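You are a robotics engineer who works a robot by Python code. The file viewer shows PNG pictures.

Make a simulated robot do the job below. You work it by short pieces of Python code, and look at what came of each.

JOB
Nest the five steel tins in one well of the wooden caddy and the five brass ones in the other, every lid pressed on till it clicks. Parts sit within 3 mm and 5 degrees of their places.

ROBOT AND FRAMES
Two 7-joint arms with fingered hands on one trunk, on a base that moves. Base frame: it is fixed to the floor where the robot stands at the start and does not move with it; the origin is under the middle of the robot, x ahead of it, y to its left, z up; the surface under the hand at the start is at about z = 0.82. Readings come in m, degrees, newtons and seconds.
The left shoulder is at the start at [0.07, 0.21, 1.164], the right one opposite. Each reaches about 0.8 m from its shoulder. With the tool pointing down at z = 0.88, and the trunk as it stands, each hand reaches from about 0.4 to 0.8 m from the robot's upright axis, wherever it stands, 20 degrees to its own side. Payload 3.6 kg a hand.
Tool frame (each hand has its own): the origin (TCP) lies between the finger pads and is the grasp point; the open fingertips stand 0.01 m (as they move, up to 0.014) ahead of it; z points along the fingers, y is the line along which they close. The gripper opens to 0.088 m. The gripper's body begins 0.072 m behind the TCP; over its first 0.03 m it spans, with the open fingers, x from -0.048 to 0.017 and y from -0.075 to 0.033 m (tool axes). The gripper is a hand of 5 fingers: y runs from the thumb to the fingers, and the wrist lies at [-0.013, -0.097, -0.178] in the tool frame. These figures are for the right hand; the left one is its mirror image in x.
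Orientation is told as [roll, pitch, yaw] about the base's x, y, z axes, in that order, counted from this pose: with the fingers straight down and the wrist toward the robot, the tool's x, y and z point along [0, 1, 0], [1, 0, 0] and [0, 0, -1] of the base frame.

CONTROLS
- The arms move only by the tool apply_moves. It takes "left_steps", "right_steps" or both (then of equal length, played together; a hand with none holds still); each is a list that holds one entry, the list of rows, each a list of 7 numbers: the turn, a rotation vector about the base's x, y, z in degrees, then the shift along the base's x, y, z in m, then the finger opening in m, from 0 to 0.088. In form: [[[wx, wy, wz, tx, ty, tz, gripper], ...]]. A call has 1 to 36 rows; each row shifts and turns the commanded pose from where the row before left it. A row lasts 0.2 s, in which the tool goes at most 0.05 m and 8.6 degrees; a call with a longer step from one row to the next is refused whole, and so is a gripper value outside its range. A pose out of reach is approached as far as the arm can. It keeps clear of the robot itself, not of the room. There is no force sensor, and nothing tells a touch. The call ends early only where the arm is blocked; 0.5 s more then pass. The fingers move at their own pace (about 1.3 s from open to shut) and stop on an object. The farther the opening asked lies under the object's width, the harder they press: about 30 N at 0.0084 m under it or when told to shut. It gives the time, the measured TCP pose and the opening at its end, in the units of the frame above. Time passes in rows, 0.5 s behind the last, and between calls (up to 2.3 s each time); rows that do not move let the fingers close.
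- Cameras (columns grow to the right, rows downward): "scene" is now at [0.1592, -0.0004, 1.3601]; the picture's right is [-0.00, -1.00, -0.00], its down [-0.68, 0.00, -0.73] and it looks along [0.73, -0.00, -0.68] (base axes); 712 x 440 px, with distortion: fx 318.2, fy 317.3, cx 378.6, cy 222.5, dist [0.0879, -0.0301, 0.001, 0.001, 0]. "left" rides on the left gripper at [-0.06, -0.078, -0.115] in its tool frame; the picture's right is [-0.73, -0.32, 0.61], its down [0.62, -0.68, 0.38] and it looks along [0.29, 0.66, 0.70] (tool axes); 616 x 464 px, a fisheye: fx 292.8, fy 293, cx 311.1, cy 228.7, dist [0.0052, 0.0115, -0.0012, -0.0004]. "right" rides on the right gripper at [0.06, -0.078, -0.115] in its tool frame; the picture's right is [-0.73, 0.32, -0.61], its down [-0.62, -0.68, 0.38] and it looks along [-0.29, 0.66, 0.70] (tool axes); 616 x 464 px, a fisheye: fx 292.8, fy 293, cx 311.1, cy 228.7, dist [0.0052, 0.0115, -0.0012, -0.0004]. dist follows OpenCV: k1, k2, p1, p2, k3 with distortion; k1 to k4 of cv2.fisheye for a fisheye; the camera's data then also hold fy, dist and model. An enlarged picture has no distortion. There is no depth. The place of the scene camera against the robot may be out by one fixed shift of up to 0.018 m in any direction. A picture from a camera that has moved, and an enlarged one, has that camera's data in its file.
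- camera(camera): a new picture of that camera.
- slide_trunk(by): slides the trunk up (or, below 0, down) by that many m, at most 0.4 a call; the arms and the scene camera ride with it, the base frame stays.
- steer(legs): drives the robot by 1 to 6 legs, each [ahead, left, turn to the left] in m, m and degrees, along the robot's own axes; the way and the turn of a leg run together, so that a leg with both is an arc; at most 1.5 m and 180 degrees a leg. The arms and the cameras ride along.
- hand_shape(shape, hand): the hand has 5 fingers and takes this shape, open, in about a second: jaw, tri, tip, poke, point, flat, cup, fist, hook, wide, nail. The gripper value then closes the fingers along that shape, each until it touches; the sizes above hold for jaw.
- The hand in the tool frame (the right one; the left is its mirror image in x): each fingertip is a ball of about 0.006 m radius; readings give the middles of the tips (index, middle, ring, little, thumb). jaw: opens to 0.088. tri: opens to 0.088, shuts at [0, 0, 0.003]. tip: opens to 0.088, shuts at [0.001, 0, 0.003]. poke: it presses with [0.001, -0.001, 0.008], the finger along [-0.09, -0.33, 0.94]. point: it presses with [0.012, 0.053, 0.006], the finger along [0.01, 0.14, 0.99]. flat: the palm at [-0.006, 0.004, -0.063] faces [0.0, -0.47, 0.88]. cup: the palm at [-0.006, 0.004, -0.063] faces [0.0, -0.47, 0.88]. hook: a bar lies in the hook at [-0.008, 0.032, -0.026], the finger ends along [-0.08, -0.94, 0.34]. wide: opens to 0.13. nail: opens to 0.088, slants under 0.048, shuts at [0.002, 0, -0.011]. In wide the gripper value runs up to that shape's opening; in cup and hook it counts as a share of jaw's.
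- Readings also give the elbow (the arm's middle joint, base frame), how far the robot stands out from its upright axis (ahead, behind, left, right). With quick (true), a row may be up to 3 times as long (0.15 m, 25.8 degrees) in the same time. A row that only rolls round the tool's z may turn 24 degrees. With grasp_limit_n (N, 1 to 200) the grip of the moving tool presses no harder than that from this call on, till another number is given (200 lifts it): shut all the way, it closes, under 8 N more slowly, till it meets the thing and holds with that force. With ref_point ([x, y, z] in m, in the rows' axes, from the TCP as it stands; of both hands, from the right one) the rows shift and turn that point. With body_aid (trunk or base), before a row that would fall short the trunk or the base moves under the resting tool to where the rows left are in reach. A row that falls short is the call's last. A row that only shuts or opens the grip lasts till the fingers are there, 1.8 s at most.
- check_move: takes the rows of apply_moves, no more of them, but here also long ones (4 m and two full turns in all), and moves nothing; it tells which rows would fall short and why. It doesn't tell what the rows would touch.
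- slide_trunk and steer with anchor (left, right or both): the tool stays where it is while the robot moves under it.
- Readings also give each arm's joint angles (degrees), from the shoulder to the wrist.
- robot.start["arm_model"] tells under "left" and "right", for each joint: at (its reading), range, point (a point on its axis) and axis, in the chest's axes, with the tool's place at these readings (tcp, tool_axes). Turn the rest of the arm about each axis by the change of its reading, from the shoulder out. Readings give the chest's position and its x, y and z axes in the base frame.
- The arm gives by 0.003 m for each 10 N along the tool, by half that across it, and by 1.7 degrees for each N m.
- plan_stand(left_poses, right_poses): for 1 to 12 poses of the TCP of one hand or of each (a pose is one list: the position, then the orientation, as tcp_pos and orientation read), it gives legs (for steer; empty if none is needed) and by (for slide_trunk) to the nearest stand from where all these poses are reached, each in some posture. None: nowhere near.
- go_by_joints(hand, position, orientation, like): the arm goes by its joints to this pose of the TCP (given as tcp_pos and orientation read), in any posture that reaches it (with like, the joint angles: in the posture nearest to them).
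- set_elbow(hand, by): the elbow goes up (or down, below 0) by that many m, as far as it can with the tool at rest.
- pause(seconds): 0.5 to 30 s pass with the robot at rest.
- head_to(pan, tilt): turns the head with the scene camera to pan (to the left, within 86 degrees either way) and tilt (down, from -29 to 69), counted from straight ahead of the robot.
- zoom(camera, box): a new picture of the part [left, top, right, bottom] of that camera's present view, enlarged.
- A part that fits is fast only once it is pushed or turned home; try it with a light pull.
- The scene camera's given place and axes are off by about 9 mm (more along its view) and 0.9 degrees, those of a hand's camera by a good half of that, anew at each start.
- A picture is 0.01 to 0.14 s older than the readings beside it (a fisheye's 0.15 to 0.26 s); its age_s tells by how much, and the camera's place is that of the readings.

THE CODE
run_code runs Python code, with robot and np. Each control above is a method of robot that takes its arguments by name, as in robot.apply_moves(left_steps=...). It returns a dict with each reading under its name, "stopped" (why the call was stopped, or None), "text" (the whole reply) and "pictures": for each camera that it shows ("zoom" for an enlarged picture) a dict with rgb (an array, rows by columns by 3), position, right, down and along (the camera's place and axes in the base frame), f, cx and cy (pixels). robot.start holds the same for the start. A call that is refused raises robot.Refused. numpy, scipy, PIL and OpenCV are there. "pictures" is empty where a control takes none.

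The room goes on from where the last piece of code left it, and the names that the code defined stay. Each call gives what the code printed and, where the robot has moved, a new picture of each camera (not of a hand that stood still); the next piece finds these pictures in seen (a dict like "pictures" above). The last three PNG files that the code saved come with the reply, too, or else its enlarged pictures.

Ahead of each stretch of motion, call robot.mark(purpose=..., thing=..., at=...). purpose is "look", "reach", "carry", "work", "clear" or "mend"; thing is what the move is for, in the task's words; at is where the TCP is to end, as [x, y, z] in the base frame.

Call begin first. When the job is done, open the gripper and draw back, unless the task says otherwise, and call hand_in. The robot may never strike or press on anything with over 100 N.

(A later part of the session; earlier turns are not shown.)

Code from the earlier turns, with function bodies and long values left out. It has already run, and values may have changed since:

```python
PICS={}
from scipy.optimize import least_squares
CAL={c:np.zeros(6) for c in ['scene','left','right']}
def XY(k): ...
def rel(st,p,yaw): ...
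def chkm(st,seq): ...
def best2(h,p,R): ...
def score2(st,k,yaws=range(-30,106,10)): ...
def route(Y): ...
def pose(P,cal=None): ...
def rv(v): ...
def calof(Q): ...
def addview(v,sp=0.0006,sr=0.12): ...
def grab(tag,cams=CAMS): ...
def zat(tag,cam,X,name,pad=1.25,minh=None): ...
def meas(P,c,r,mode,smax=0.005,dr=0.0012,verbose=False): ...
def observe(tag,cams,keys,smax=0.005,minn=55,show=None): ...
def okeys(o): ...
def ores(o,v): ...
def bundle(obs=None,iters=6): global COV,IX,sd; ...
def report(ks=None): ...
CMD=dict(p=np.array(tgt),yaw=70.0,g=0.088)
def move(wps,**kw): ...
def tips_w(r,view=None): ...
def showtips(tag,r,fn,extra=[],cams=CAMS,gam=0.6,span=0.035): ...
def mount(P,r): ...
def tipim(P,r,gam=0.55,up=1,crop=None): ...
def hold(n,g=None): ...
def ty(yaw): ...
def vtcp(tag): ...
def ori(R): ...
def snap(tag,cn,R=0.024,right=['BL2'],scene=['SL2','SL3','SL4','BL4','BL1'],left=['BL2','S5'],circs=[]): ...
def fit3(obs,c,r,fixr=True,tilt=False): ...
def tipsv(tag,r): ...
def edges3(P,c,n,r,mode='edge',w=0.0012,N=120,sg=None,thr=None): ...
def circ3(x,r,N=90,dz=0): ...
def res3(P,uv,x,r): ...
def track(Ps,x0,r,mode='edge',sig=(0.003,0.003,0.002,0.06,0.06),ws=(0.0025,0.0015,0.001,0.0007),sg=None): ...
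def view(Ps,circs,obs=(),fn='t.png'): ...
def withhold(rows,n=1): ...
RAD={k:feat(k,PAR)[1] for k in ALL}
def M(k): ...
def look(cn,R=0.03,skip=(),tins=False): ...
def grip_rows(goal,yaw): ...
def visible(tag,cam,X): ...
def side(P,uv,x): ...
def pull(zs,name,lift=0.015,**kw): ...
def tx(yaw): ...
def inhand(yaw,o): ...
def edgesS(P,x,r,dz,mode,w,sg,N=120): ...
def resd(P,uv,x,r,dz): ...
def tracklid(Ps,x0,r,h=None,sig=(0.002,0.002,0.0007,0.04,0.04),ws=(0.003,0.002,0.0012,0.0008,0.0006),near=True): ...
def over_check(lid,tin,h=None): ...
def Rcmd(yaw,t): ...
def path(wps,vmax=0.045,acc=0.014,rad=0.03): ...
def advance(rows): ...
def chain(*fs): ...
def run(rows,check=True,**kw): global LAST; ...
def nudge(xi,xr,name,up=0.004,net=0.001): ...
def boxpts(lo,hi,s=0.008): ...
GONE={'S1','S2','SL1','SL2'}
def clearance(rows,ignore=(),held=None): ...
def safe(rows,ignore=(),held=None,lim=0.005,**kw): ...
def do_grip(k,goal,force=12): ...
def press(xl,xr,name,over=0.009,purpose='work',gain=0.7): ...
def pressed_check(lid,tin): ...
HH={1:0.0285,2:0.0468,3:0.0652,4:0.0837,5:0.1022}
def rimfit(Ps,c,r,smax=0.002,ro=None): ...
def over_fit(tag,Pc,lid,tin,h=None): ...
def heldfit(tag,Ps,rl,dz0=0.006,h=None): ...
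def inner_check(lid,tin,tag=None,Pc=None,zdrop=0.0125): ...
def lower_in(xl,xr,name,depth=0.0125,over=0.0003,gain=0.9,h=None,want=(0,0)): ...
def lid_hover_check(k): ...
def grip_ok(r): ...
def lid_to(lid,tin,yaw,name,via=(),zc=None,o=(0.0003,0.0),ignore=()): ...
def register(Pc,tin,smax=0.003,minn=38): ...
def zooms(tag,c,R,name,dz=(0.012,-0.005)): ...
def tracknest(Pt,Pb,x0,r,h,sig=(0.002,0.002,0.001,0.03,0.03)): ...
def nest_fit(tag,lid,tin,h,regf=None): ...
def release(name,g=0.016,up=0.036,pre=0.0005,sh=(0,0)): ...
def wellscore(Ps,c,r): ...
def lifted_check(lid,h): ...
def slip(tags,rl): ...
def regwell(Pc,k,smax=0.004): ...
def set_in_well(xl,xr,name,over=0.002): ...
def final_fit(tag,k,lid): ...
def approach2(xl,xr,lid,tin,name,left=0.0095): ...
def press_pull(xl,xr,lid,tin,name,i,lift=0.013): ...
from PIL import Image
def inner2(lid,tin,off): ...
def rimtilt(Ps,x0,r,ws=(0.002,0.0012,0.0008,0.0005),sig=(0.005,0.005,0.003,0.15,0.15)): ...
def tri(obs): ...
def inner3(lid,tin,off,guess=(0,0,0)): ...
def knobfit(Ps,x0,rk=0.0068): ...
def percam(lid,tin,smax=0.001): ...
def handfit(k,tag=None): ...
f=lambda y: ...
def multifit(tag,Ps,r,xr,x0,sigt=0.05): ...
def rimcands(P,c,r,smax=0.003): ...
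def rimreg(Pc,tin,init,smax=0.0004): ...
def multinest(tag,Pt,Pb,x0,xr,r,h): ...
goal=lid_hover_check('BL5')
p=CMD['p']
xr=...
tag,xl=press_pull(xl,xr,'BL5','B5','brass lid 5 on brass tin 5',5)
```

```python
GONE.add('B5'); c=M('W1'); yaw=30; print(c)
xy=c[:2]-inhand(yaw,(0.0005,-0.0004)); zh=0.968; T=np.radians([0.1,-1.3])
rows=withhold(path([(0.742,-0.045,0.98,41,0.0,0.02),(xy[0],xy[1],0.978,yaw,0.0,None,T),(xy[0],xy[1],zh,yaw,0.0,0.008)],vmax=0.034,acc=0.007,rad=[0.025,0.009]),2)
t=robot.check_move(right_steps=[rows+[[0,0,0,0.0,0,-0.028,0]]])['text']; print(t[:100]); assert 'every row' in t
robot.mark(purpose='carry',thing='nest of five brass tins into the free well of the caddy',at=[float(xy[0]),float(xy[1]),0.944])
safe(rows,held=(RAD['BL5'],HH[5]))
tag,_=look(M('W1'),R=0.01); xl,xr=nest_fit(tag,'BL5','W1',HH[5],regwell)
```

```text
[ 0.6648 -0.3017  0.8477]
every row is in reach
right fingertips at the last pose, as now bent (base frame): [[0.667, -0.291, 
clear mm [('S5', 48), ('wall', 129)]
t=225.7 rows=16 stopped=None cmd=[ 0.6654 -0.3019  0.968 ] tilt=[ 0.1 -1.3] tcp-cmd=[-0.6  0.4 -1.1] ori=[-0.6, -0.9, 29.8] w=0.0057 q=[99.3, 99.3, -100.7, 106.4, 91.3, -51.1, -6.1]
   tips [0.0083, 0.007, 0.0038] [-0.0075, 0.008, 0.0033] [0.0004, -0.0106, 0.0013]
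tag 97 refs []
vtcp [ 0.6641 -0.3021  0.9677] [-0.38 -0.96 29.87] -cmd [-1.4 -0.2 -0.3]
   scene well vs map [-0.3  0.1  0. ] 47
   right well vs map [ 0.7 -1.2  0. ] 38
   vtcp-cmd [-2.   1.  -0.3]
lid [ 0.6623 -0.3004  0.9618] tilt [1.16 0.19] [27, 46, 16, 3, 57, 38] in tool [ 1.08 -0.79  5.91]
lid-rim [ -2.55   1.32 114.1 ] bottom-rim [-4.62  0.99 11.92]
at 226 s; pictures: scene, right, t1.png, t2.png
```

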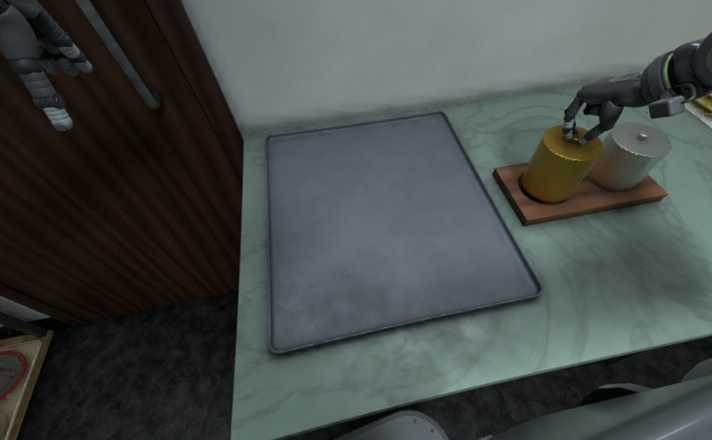

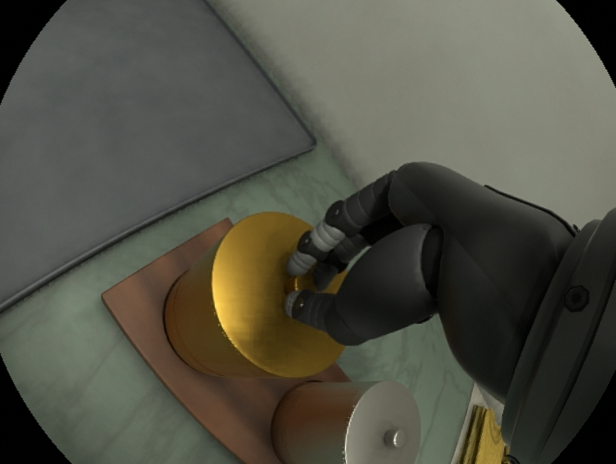

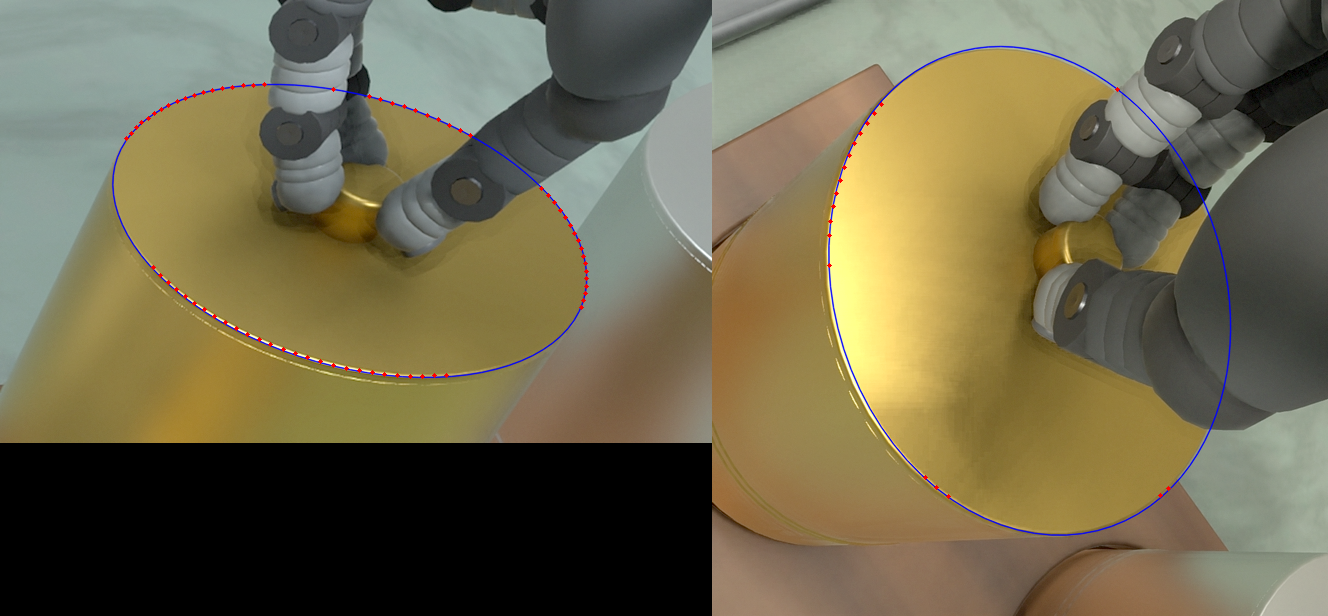

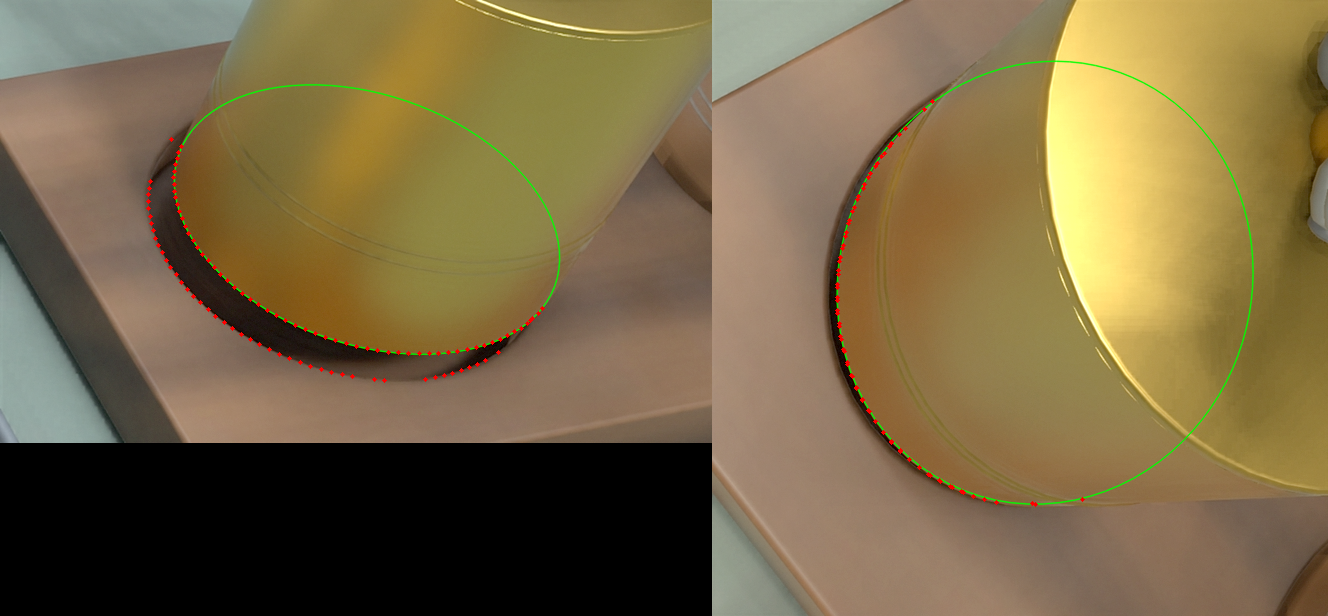

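```python
Pt={c:PICS[f'{tag}_{c}_t'] for c in ('scene','right')}; Pb={c:PICS[f'{tag}_{c}_b'] for c in ('scene','right')}
for cam in Pb:
    view([Pb[cam]],[(circ3(xr,RAD['W1']),(0,255,255))],[],f'p_{cam}.png')
    im=Image.open(f'p_{cam}.png'); im.resize((int(im.width*1.6),int(im.height*1.6)),Image.LANCZOS).save(f'p_{cam}.png')
```

```text
at 226 s; pictures: p_scene.png, p_right.png
```

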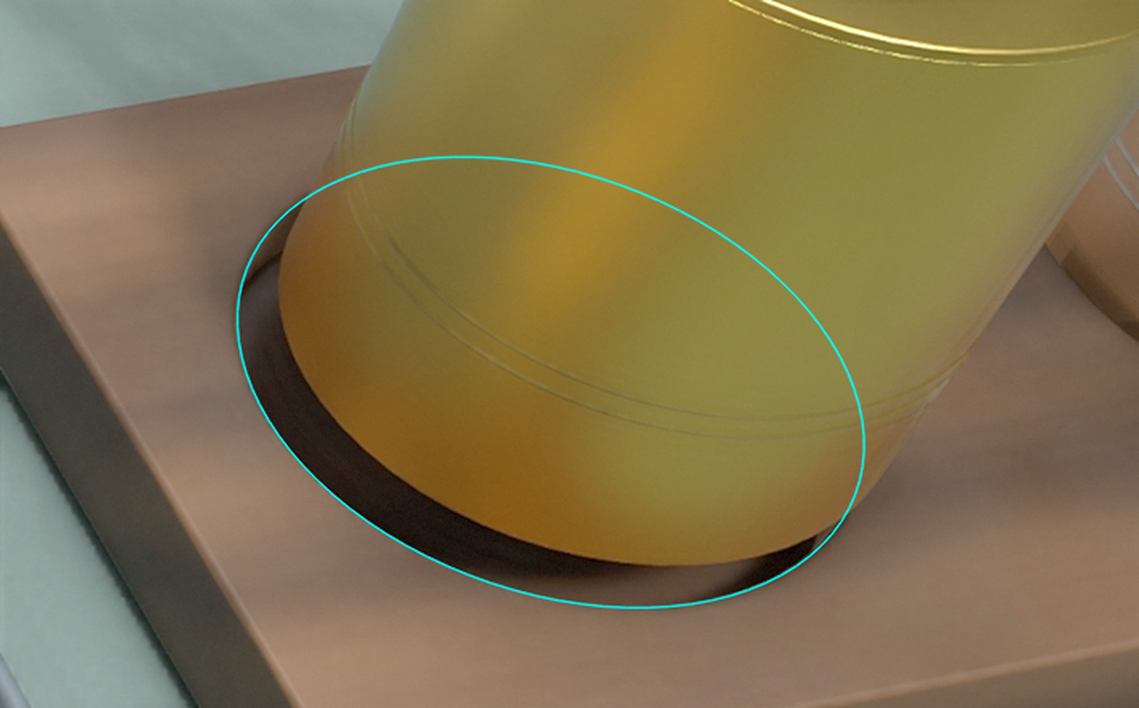

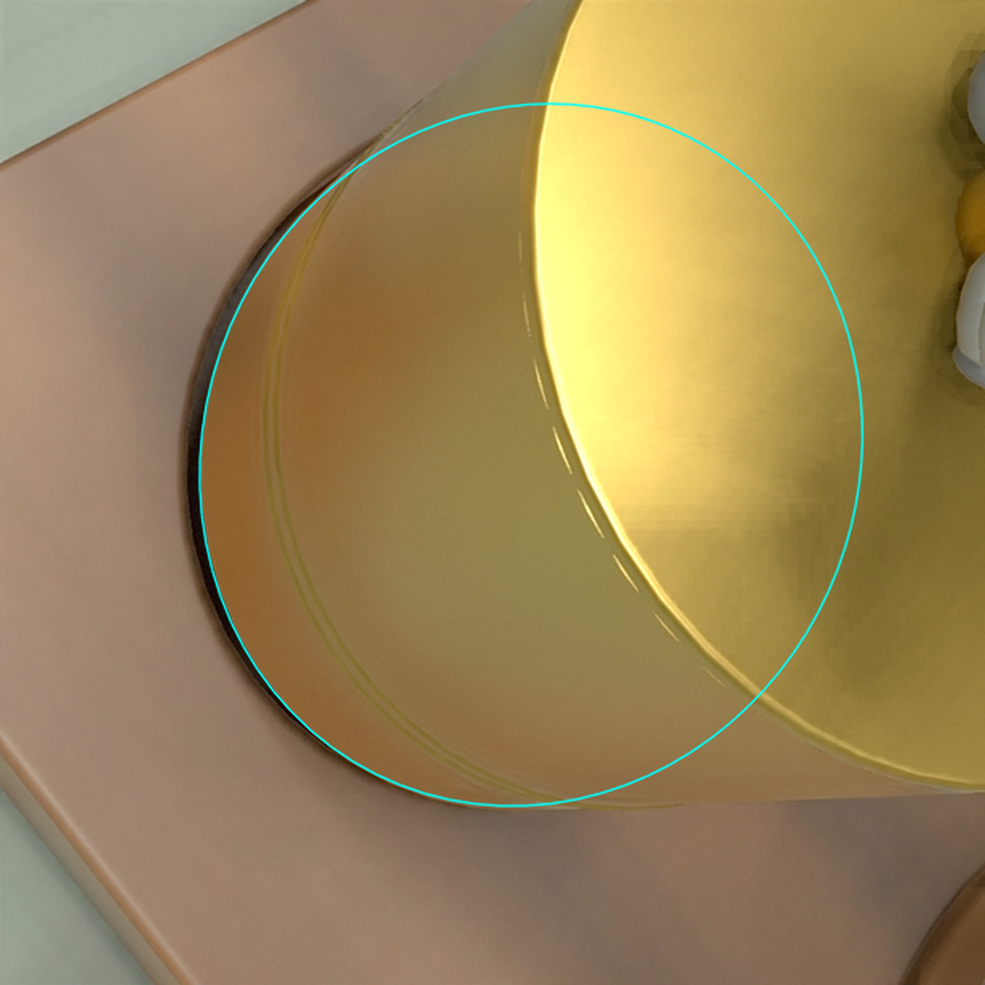

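```python
def regwell2(Pc,k,smax=0.004):
    c=M(k); ref=np.r_[c,0,0]; ob=[]
    for cam,P in Pc.items():
        g=np.arange(-smax,smax+1e-9,0.0004); best=max((wellscore([P],c+[dx,dy,0],RAD[k]),dx,dy) for dx in g for dy in g)
        x=np.r_[c+[best[1],best[2],0],0,0]
        for w in (0.0007,0.0005):
            a,q,s=edgesS(P,x,RAD[k],0,'any',w,2.0); a=a[(q>0.25)&(s>-0.15)]
            def f(y):
                e=res3(P,a,np.r_[y,c[2],0,0],RAD[k]); return np.r_[np.sign(e)*np.sqrt(np.log1p((e/0.2)**2))*0.5,(y-x[:2])/0.002]
            x=np.r_[least_squares(f,x[:2],x_scale=0.001).x,c[2],0,0]
        a=a[np.abs(res3(P,a,x,RAD[k]))<0.3]; ob.append((P,a)); print('  ',cam,'well vs map',((x[:3]-c)*1000).round(1),len(a),np.round(best,4))
        if len(a)>15: v=P['view']; CAL[v]=CAL[v].copy(); CAL[v][3:]+=ref[:3]-x[:3]
    return ref,ob
xr,ob=regwell2(Pb,'W1')
view(list(Pb.values()),[(circ3(xr,RAD['W1']),(0,255,255))],ob,'t0.png')
x5=multinest(tag,list(Pt.values()),list(Pb.values()),xl+[0.001,0,-0.001,0,0],xr,RAD['BL5'],HH[5])
print('vtcp-cmd',((vtcp(tag)[0]-CMD['p'])*1000).round(1))
```

```text
scene well vs map [0.1 0.1 0. ] 48 [548.6124   0.       0.0008]
   right well vs map [-2.   1.5  0. ] 35 [346.0162  -0.0028   0.0012]
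189 top [ -2.29   0.97 113.76] tilt [1.2  0.17] bottom [-4.44  0.66 11.59] tool [ 3.  -1.7  6.2] [27, 46, 9, 9, 57, 41]
189 top [ -2.3    0.97 113.77] tilt [1.2  0.18] bottom [-4.44  0.66 11.59] tool [ 3.  -1.7  6.2] [27, 46, 9, 9, 57, 41]
189 top [ -2.3    0.97 113.77] tilt [1.2  0.18] bottom [-4.44  0.66 11.59] tool [ 3.  -1.7  6.2] [27, 46, 9, 9, 57, 41]
188 top [ -2.3    0.97 113.77] tilt [1.2  0.17] bottom [-4.44  0.66 11.59] tool [ 3.  -1.7  6.2] [27, 46, 8, 9, 57, 41]
188 top [ -2.3    0.97 113.77] tilt [1.2  0.18] bottom [-4.44  0.66 11.59] tool [ 3.  -1.7  6.2] [27, 46, 8, 9, 57, 41]
vtcp-cmd [-0.  -0.5 -0.3]
at 226 s; pictures: t0.png, t1.png, t2.png
```

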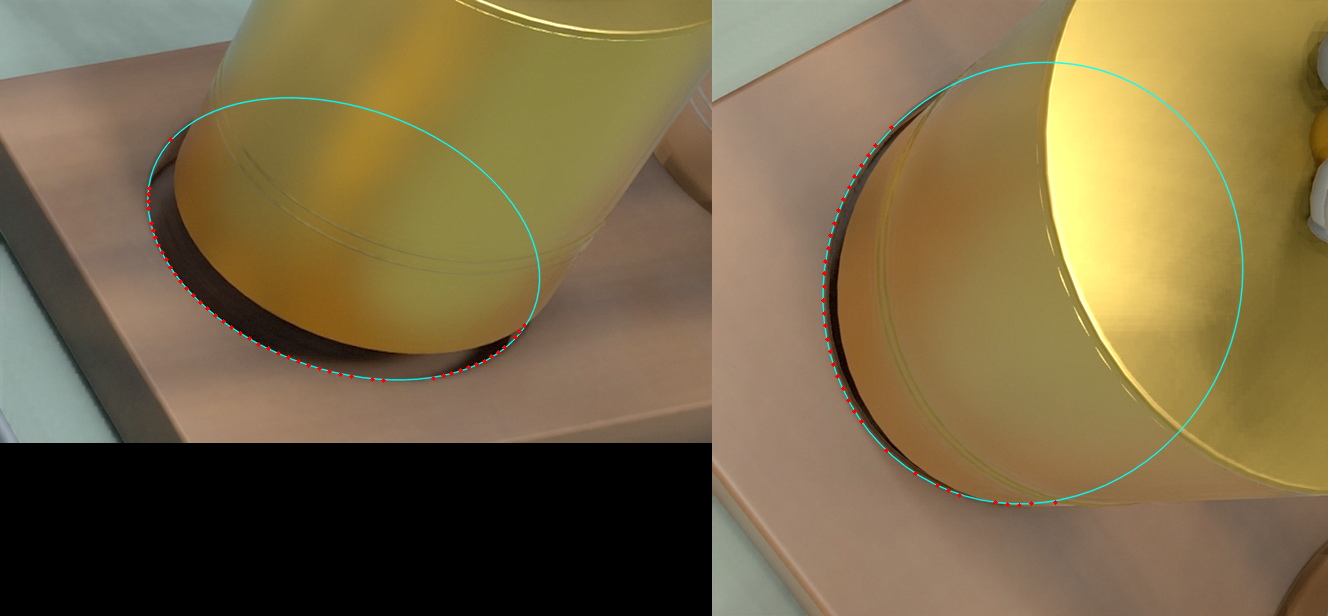

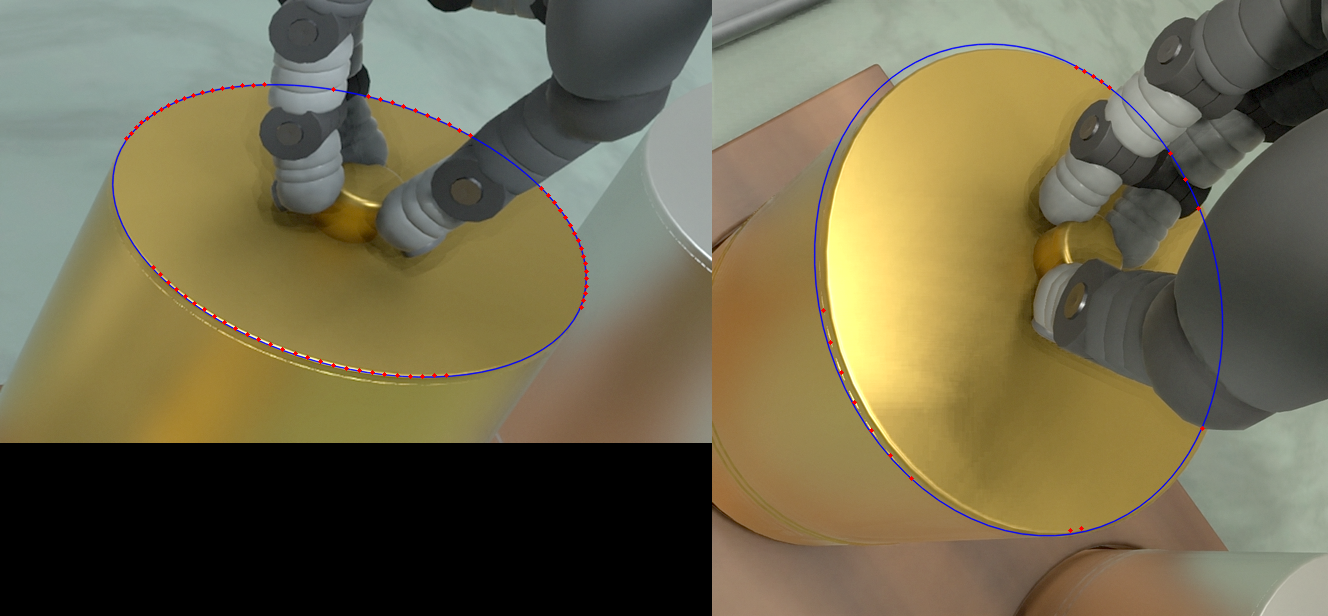

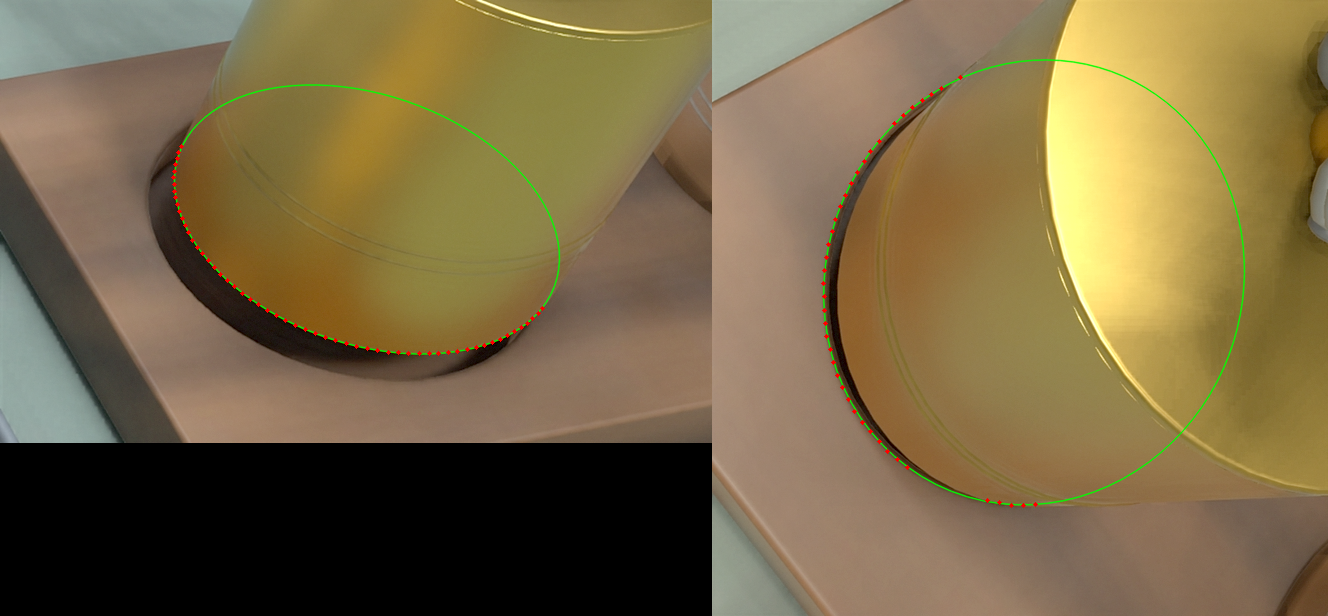

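```python
x0=np.r_[xr[:3]+[-0.0002,-0.0005,0.1119],np.radians([1.2,0.17])]
x5,o=tracknest2(list(Pt.values()),list(Pb.values()),x0,RAD['BL5'],HH[5]); pt,Rt=vtcp(tag)
print('top',((x5-xr)[:3]*1000).round(2),'tilt',np.degrees(x5[3:]).round(2),'bottom',((circ3(x5,0,1,dz=-HH[5])[0]-xr[:3])*1000).round(2),'tool',(Rt.T@(x5[:3]-pt)*1000).round(1),[len(a[1]) for a in o])
view(list(Pt.values()),[(circ3(x5,RAD['BL5']),(0,0,255))],o,'t1.png'); view(list(Pb.values()),[(circ3(x5,RAD['BL5'],dz=-HH[5]+0.0005),(0,255,0))],o,'t2.png')
```

```text
top [ -0.22  -0.41 112.14] tilt [1.18 0.38] bottom [-2.33 -1.07  9.97] tool [ 0.8 -0.7  7.9] [16, 40, 32, 4, 0, 43]
at 226 s; pictures: t1.png, t2.png
```

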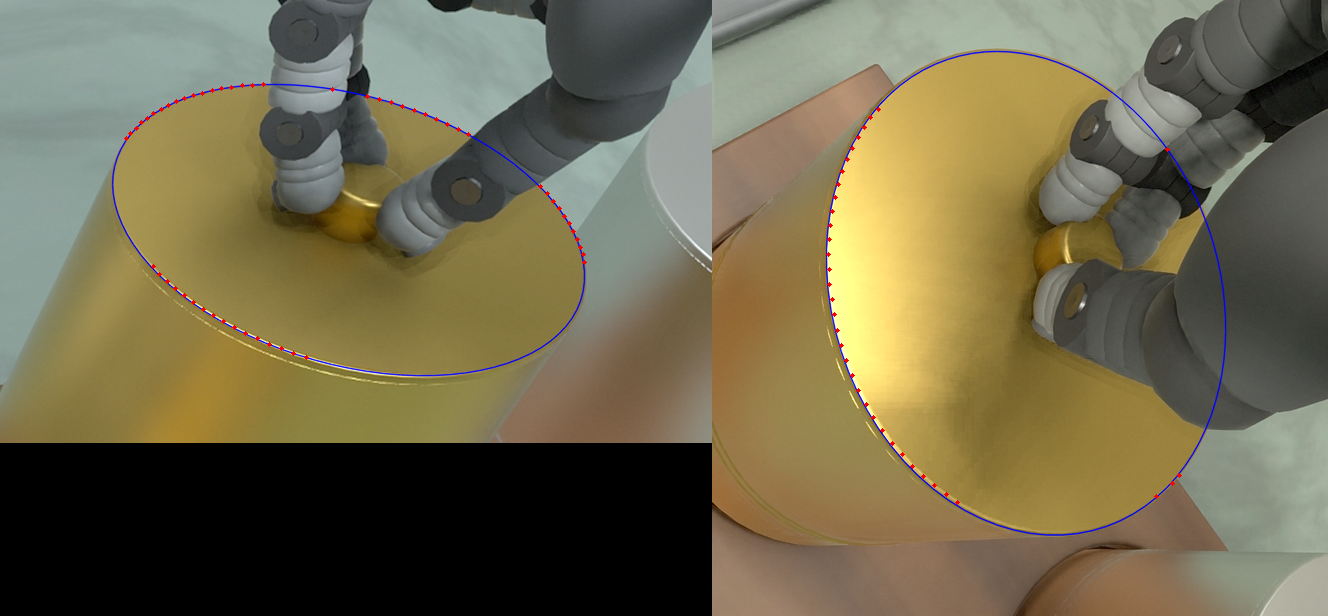

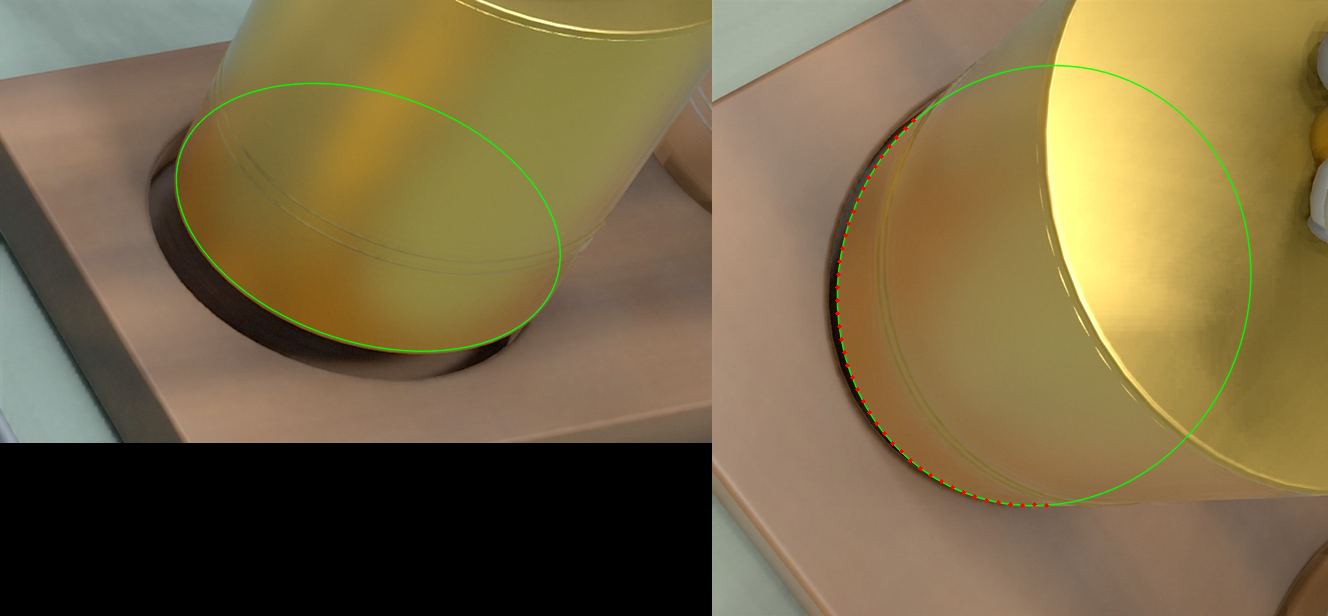

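```python
p=CMD['p'].copy(); T=CMD['tilt']+np.radians([0.25,-1.1])
r=run(withhold(path([(p[0]+0.0012,p[1]+0.0003,p[2]-0.0062,30,0.0,0.004,T)]),2))
tag,_=look(M('W1'),R=0.01)
c=M('W1'); Pb=zooms(tag,c,RAD['W1']+0.006,'b',dz=(0.018,-0.004)); Pb={k:Pb[k] for k in ('scene','right')}
xr,ob=regwell2(Pb,'W1'); pt,Rt=vtcp(tag); print('vtcp-cmd',((pt-CMD['p'])*1000).round(1))
Pt=zooms(tag,pt-[0,0,0.006],RAD['BL5']+0.005,'t',dz=(0.006,-0.004)); Pt={k:Pt[k] for k in ('scene','right')}
view(list(Pb.values()),[(circ3(xr,RAD['W1']),(0,255,255))],ob,'t0.png')
x5=multinest(tag,list(Pt.values()),list(Pb.values()),np.r_[pt+Rt@[0.0008,-0.0007,0.0075],0.008,0.002],xr,RAD['BL5'],HH[5])
```

```text
t=226.8 rows=4 stopped=None cmd=[ 0.6666 -0.3016  0.9618] tilt=[ 0.3 -2.4] tcp-cmd=[-2.4  2.2  1.3] ori=[-0.8, -2.4, 29.9] w=0.0058 q=[98.6, 99.8, -101.5, 107.0, 90.9, -48.3, -6.2]
   tips [0.0072, 0.0066, 0.0026] [-0.0075, 0.008, 0.0033] [0.0004, -0.0106, 0.0013]
tag 98 refs []
vtcp [ 0.6651 -0.3011  0.9623] [-0.62 -2.3  29.84] -cmd [-1.6  0.5  0.5]
   scene well vs map [-0.3  0.1  0. ] 59 [544.3799  -0.0008   0.    ]
   right well vs map [-1.7 -0.5  0. ] 52 [422.4913  -0.002   -0.0004]
vtcp-cmd [0.2 1.  0.5]
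157 top [ -0.97   2.64 108.33] tilt [ 0.14 -0.21] bottom [-1.22  3.03  6.13] tool [ 2.9 -2.   6.2] [27, 46, 8, 11, 54, 11]
157 top [ -0.97   2.64 108.33] tilt [ 0.14 -0.21] bottom [-1.22  3.03  6.13] tool [ 2.9 -2.   6.2] [27, 46, 8, 11, 54, 11]
156 top [ -0.95   2.63 108.31] tilt [ 0.14 -0.21] bottom [-1.21  3.01  6.11] tool [ 2.9 -2.   6.2] [27, 46, 8, 11, 54, 10]
156 top [ -0.95   2.63 108.31] tilt [ 0.14 -0.22] bottom [-1.2   3.01  6.11] tool [ 2.9 -2.   6.2] [27, 46, 8, 11, 54, 10]
156 top [ -0.98   2.66 108.34] tilt [ 0.15 -0.21] bottom [-1.23  3.03  6.14] tool [ 2.9 -2.   6.1] [27, 46, 7, 11, 54, 11]
at 227 s; pictures: scene, right, t0.png, t1.png, t2.png
```

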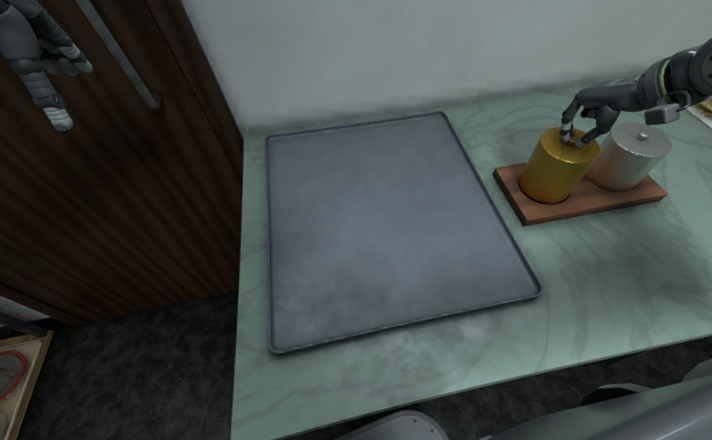

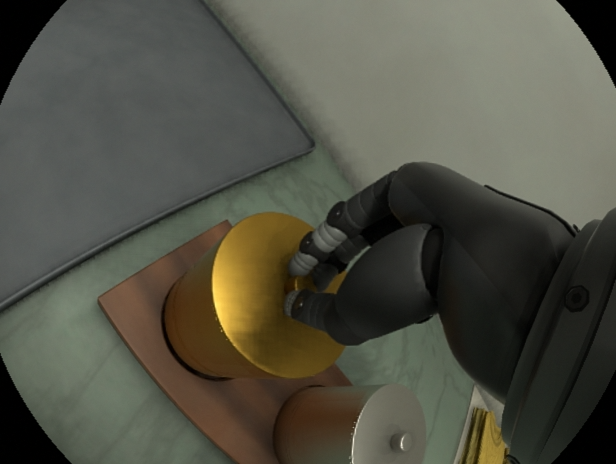

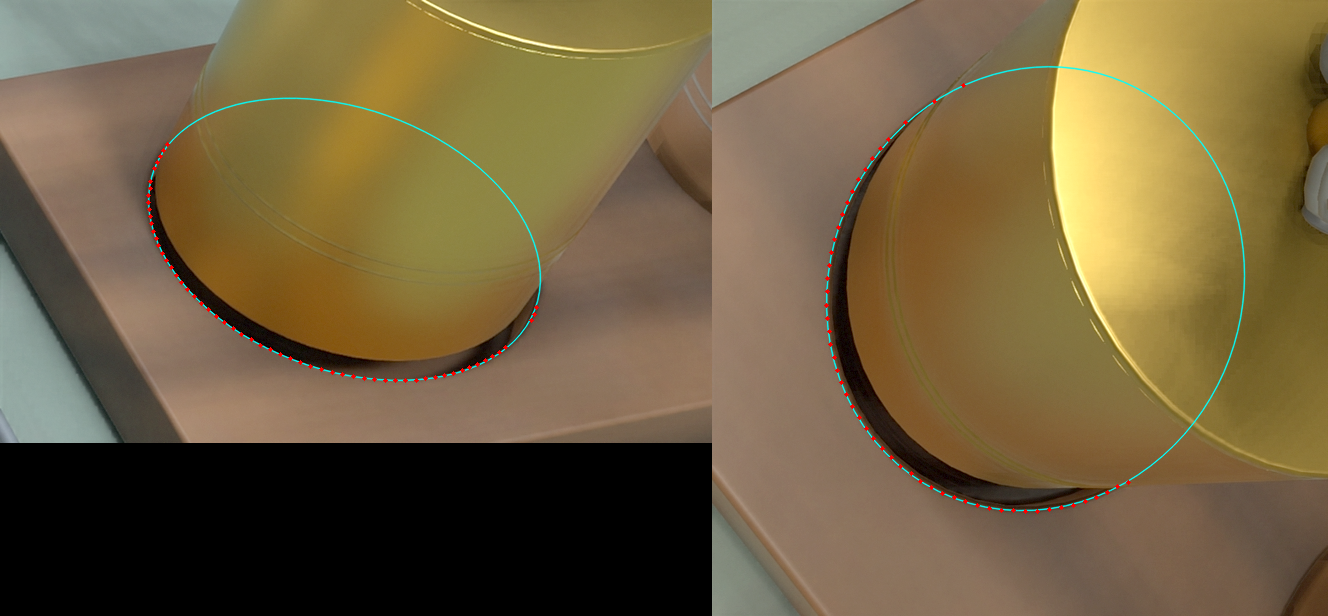

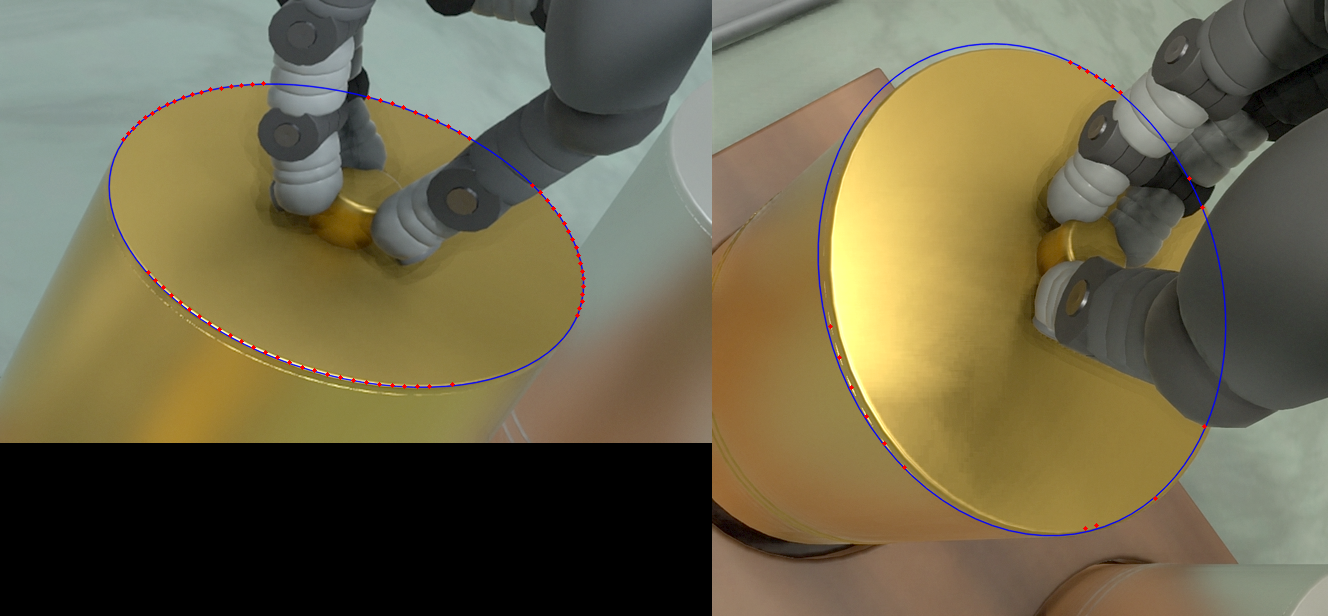

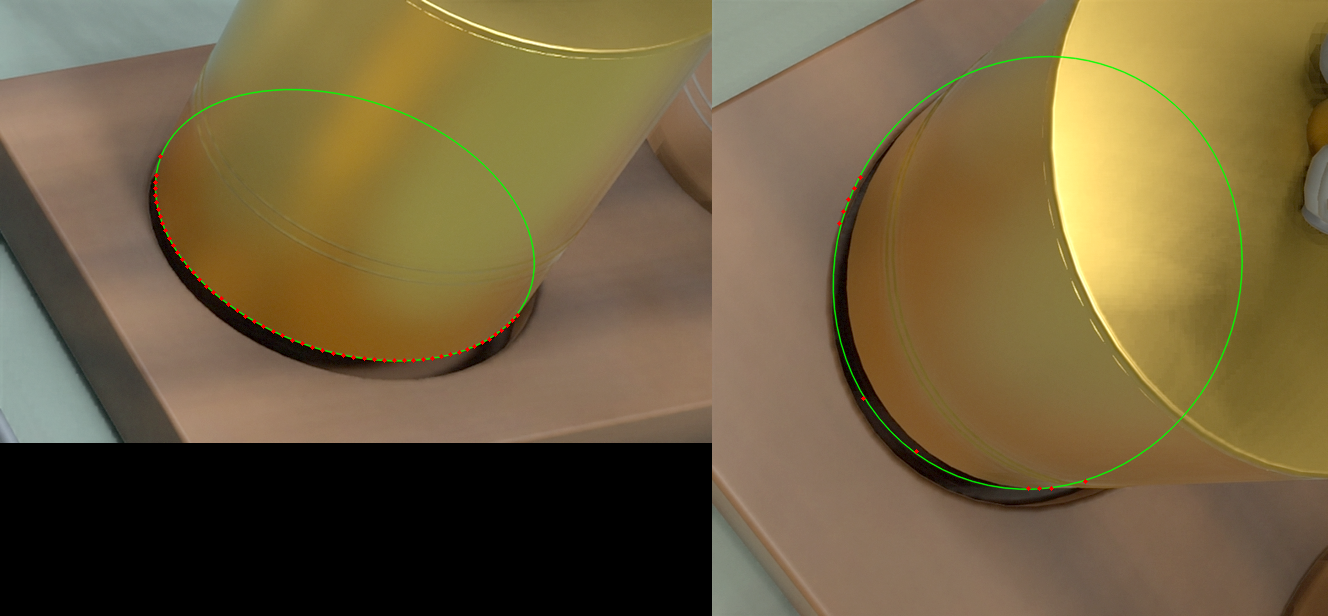

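```python
p=CMD['p'].copy()
r=run(path([(p[0],p[1]-0.0016,p[2]-0.0015,30,0.0,0.003),(p[0],p[1]-0.0016,p[2]-0.009,30,0.0,0.004)],rad=0.001)+hold(2,0.0))
tag,_=look(M('W1'),R=0.01)
c=M('W1'); Pb=zooms(tag,c,RAD['W1']+0.006,'b',dz=(0.018,-0.004)); Pb={k:Pb[k] for k in ('scene','right')}
pt,Rt=vtcp(tag); Pt=zooms(tag,pt-[0,0,0.006],RAD['BL5']+0.005,'t',dz=(0.006,-0.004)); Pt={k:Pt[k] for k in ('scene','right')}
x6,o=tracklid([Pt['scene']],np.r_[pt+Rt@[0.0008,-0.0007,0.0068],0,0],RAD['BL5']); print('top',((x6[:3]-c)*1000).round(2),np.degrees(x6[3:]).round(2),[len(a[1]) for a in o])
view(list(Pb.values()),[],[],'t2.png'); view(list(Pt.values()),[],o,'t1.png')
```

```text
t=227.8 rows=5 stopped=None cmd=[ 0.6666 -0.3032  0.9528] tilt=[ 0.3 -2.4] tcp-cmd=[0.3 0.6 0.9] ori=[-0.8, -2.4, 29.9] w=0.0058 q=[97.8, 99.7, -102.4, 106.3, 91.1, -46.6, -7.1]
   tips [0.0072, 0.0066, 0.0026] [-0.0075, 0.008, 0.0033] [0.0004, -0.0106, 0.0013]
tag 99 refs []
vtcp [ 0.6653 -0.3033  0.9546] [-0.61 -2.36 29.8 ] -cmd [-1.4 -0.1  1.8]
top [-1.03  0.11 99.8 ] [ 0.43 -0.36] [28, 44]
at 228 s; pictures: scene, right, t2.png, t1.png
```

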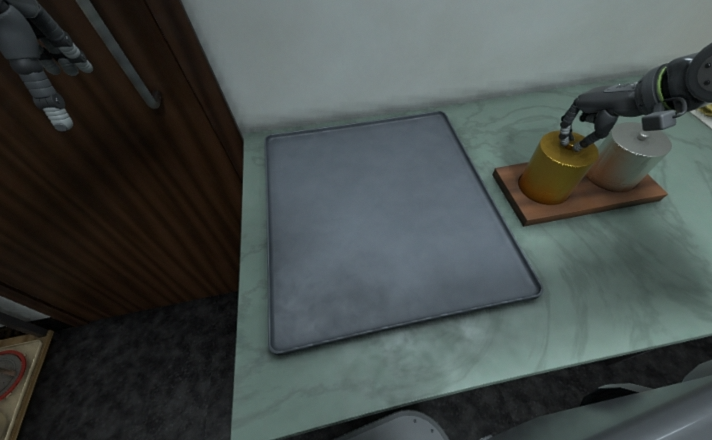

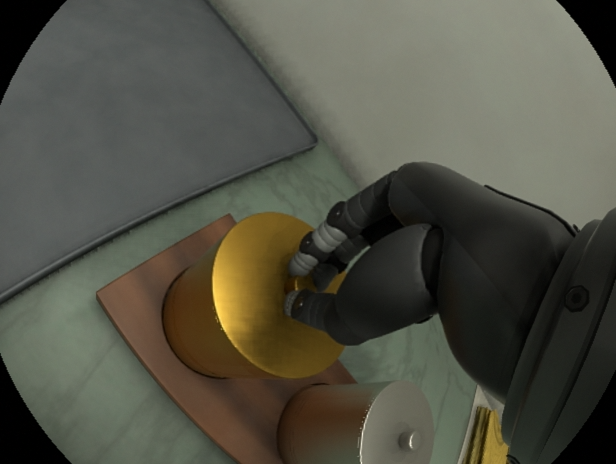

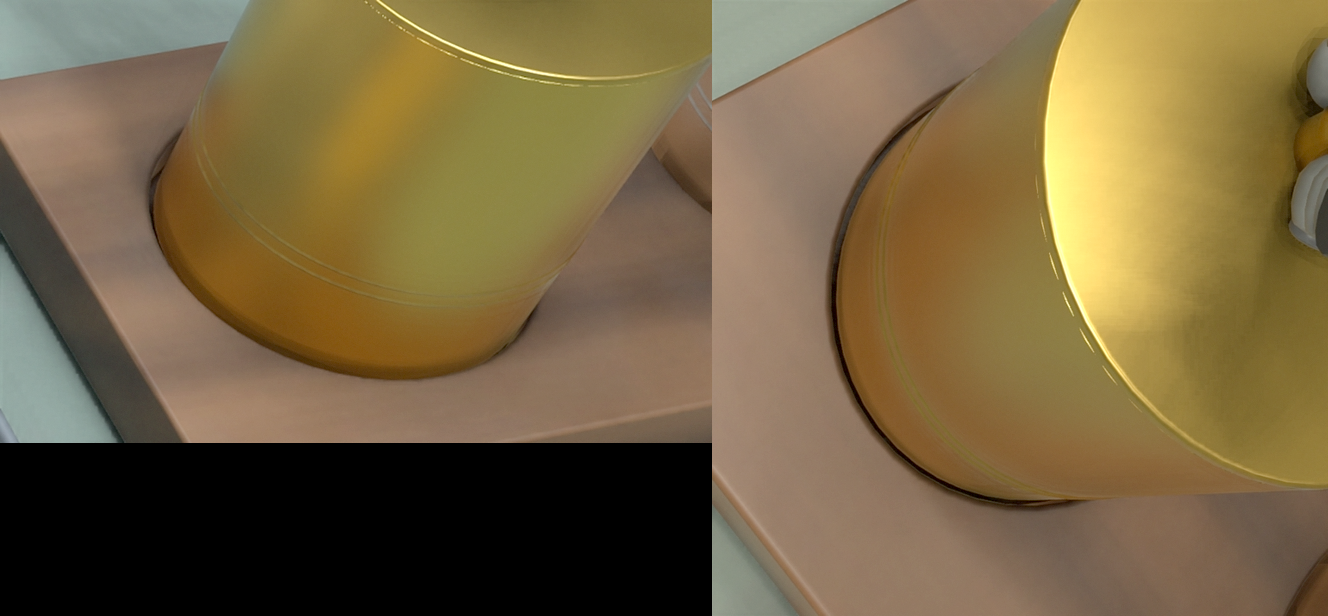

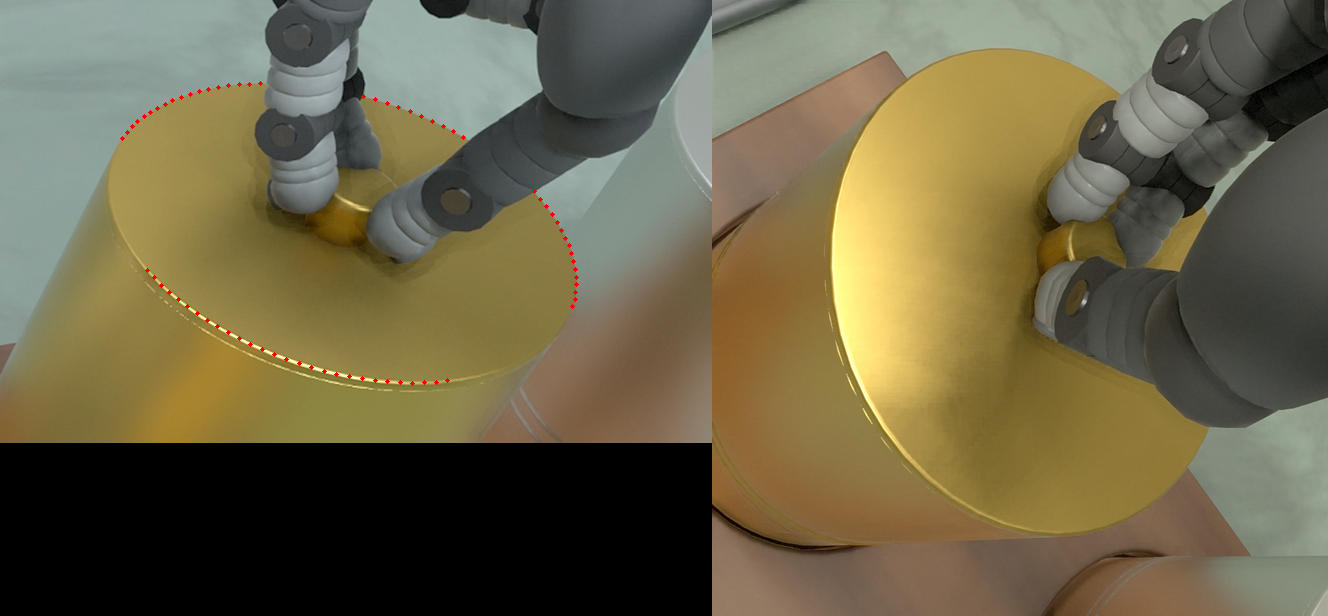

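```python
p=CMD['p'].copy()
r=run(path([(p[0]+0.0004,p[1]+0.0001,p[2]-0.0098,30,0.0,0.004)])+hold(2,0.0))
tag,_=look(M('W1'),R=0.01)
c=M('W1'); Pb=zooms(tag,c,RAD['W1']+0.006,'b',dz=(0.018,-0.004)); Pb={k:Pb[k] for k in ('scene','right')}
pt,Rt=vtcp(tag); Pt=zooms(tag,pt-[0,0,0.006],RAD['BL5']+0.005,'t',dz=(0.006,-0.004)); Pt={k:Pt[k] for k in ('scene','right')}
x6,o=tracklid([Pt['scene']],np.r_[pt+Rt@[0.0008,-0.0007,0.0068],0,0],RAD['BL5']); print('top',((x6[:3]-c)*1000).round(2),np.degrees(x6[3:]).round(2),[len(a[1]) for a in o])
view(list(Pb.values()),[],[],'t2.png'); view(list(Pt.values()),[],o,'t1.png')
```

```text
t=229.0 rows=5 stopped=None cmd=[ 0.667  -0.3031  0.943 ] tilt=[ 0.3 -2.4] tcp-cmd=[-0.8  0.1  2.7] ori=[-0.8, -2.4, 29.9] w=0.0058 q=[96.9, 99.4, -103.2, 106.1, 90.9, -44.8, -7.1]
   tips [0.0072, 0.0066, 0.0026] [-0.0075, 0.008, 0.0033] [0.0004, -0.0106, 0.0013]
tag 100 refs []
vtcp [ 0.6672 -0.3025  0.9456] [-0.66 -2.33 29.93] -cmd [0.2 0.6 2.6]
top [-0.78  0.37 91.15] [-0.06 -0.1 ] [27, 40]
at 229 s; pictures: scene, right, t2.png, t1.png
```

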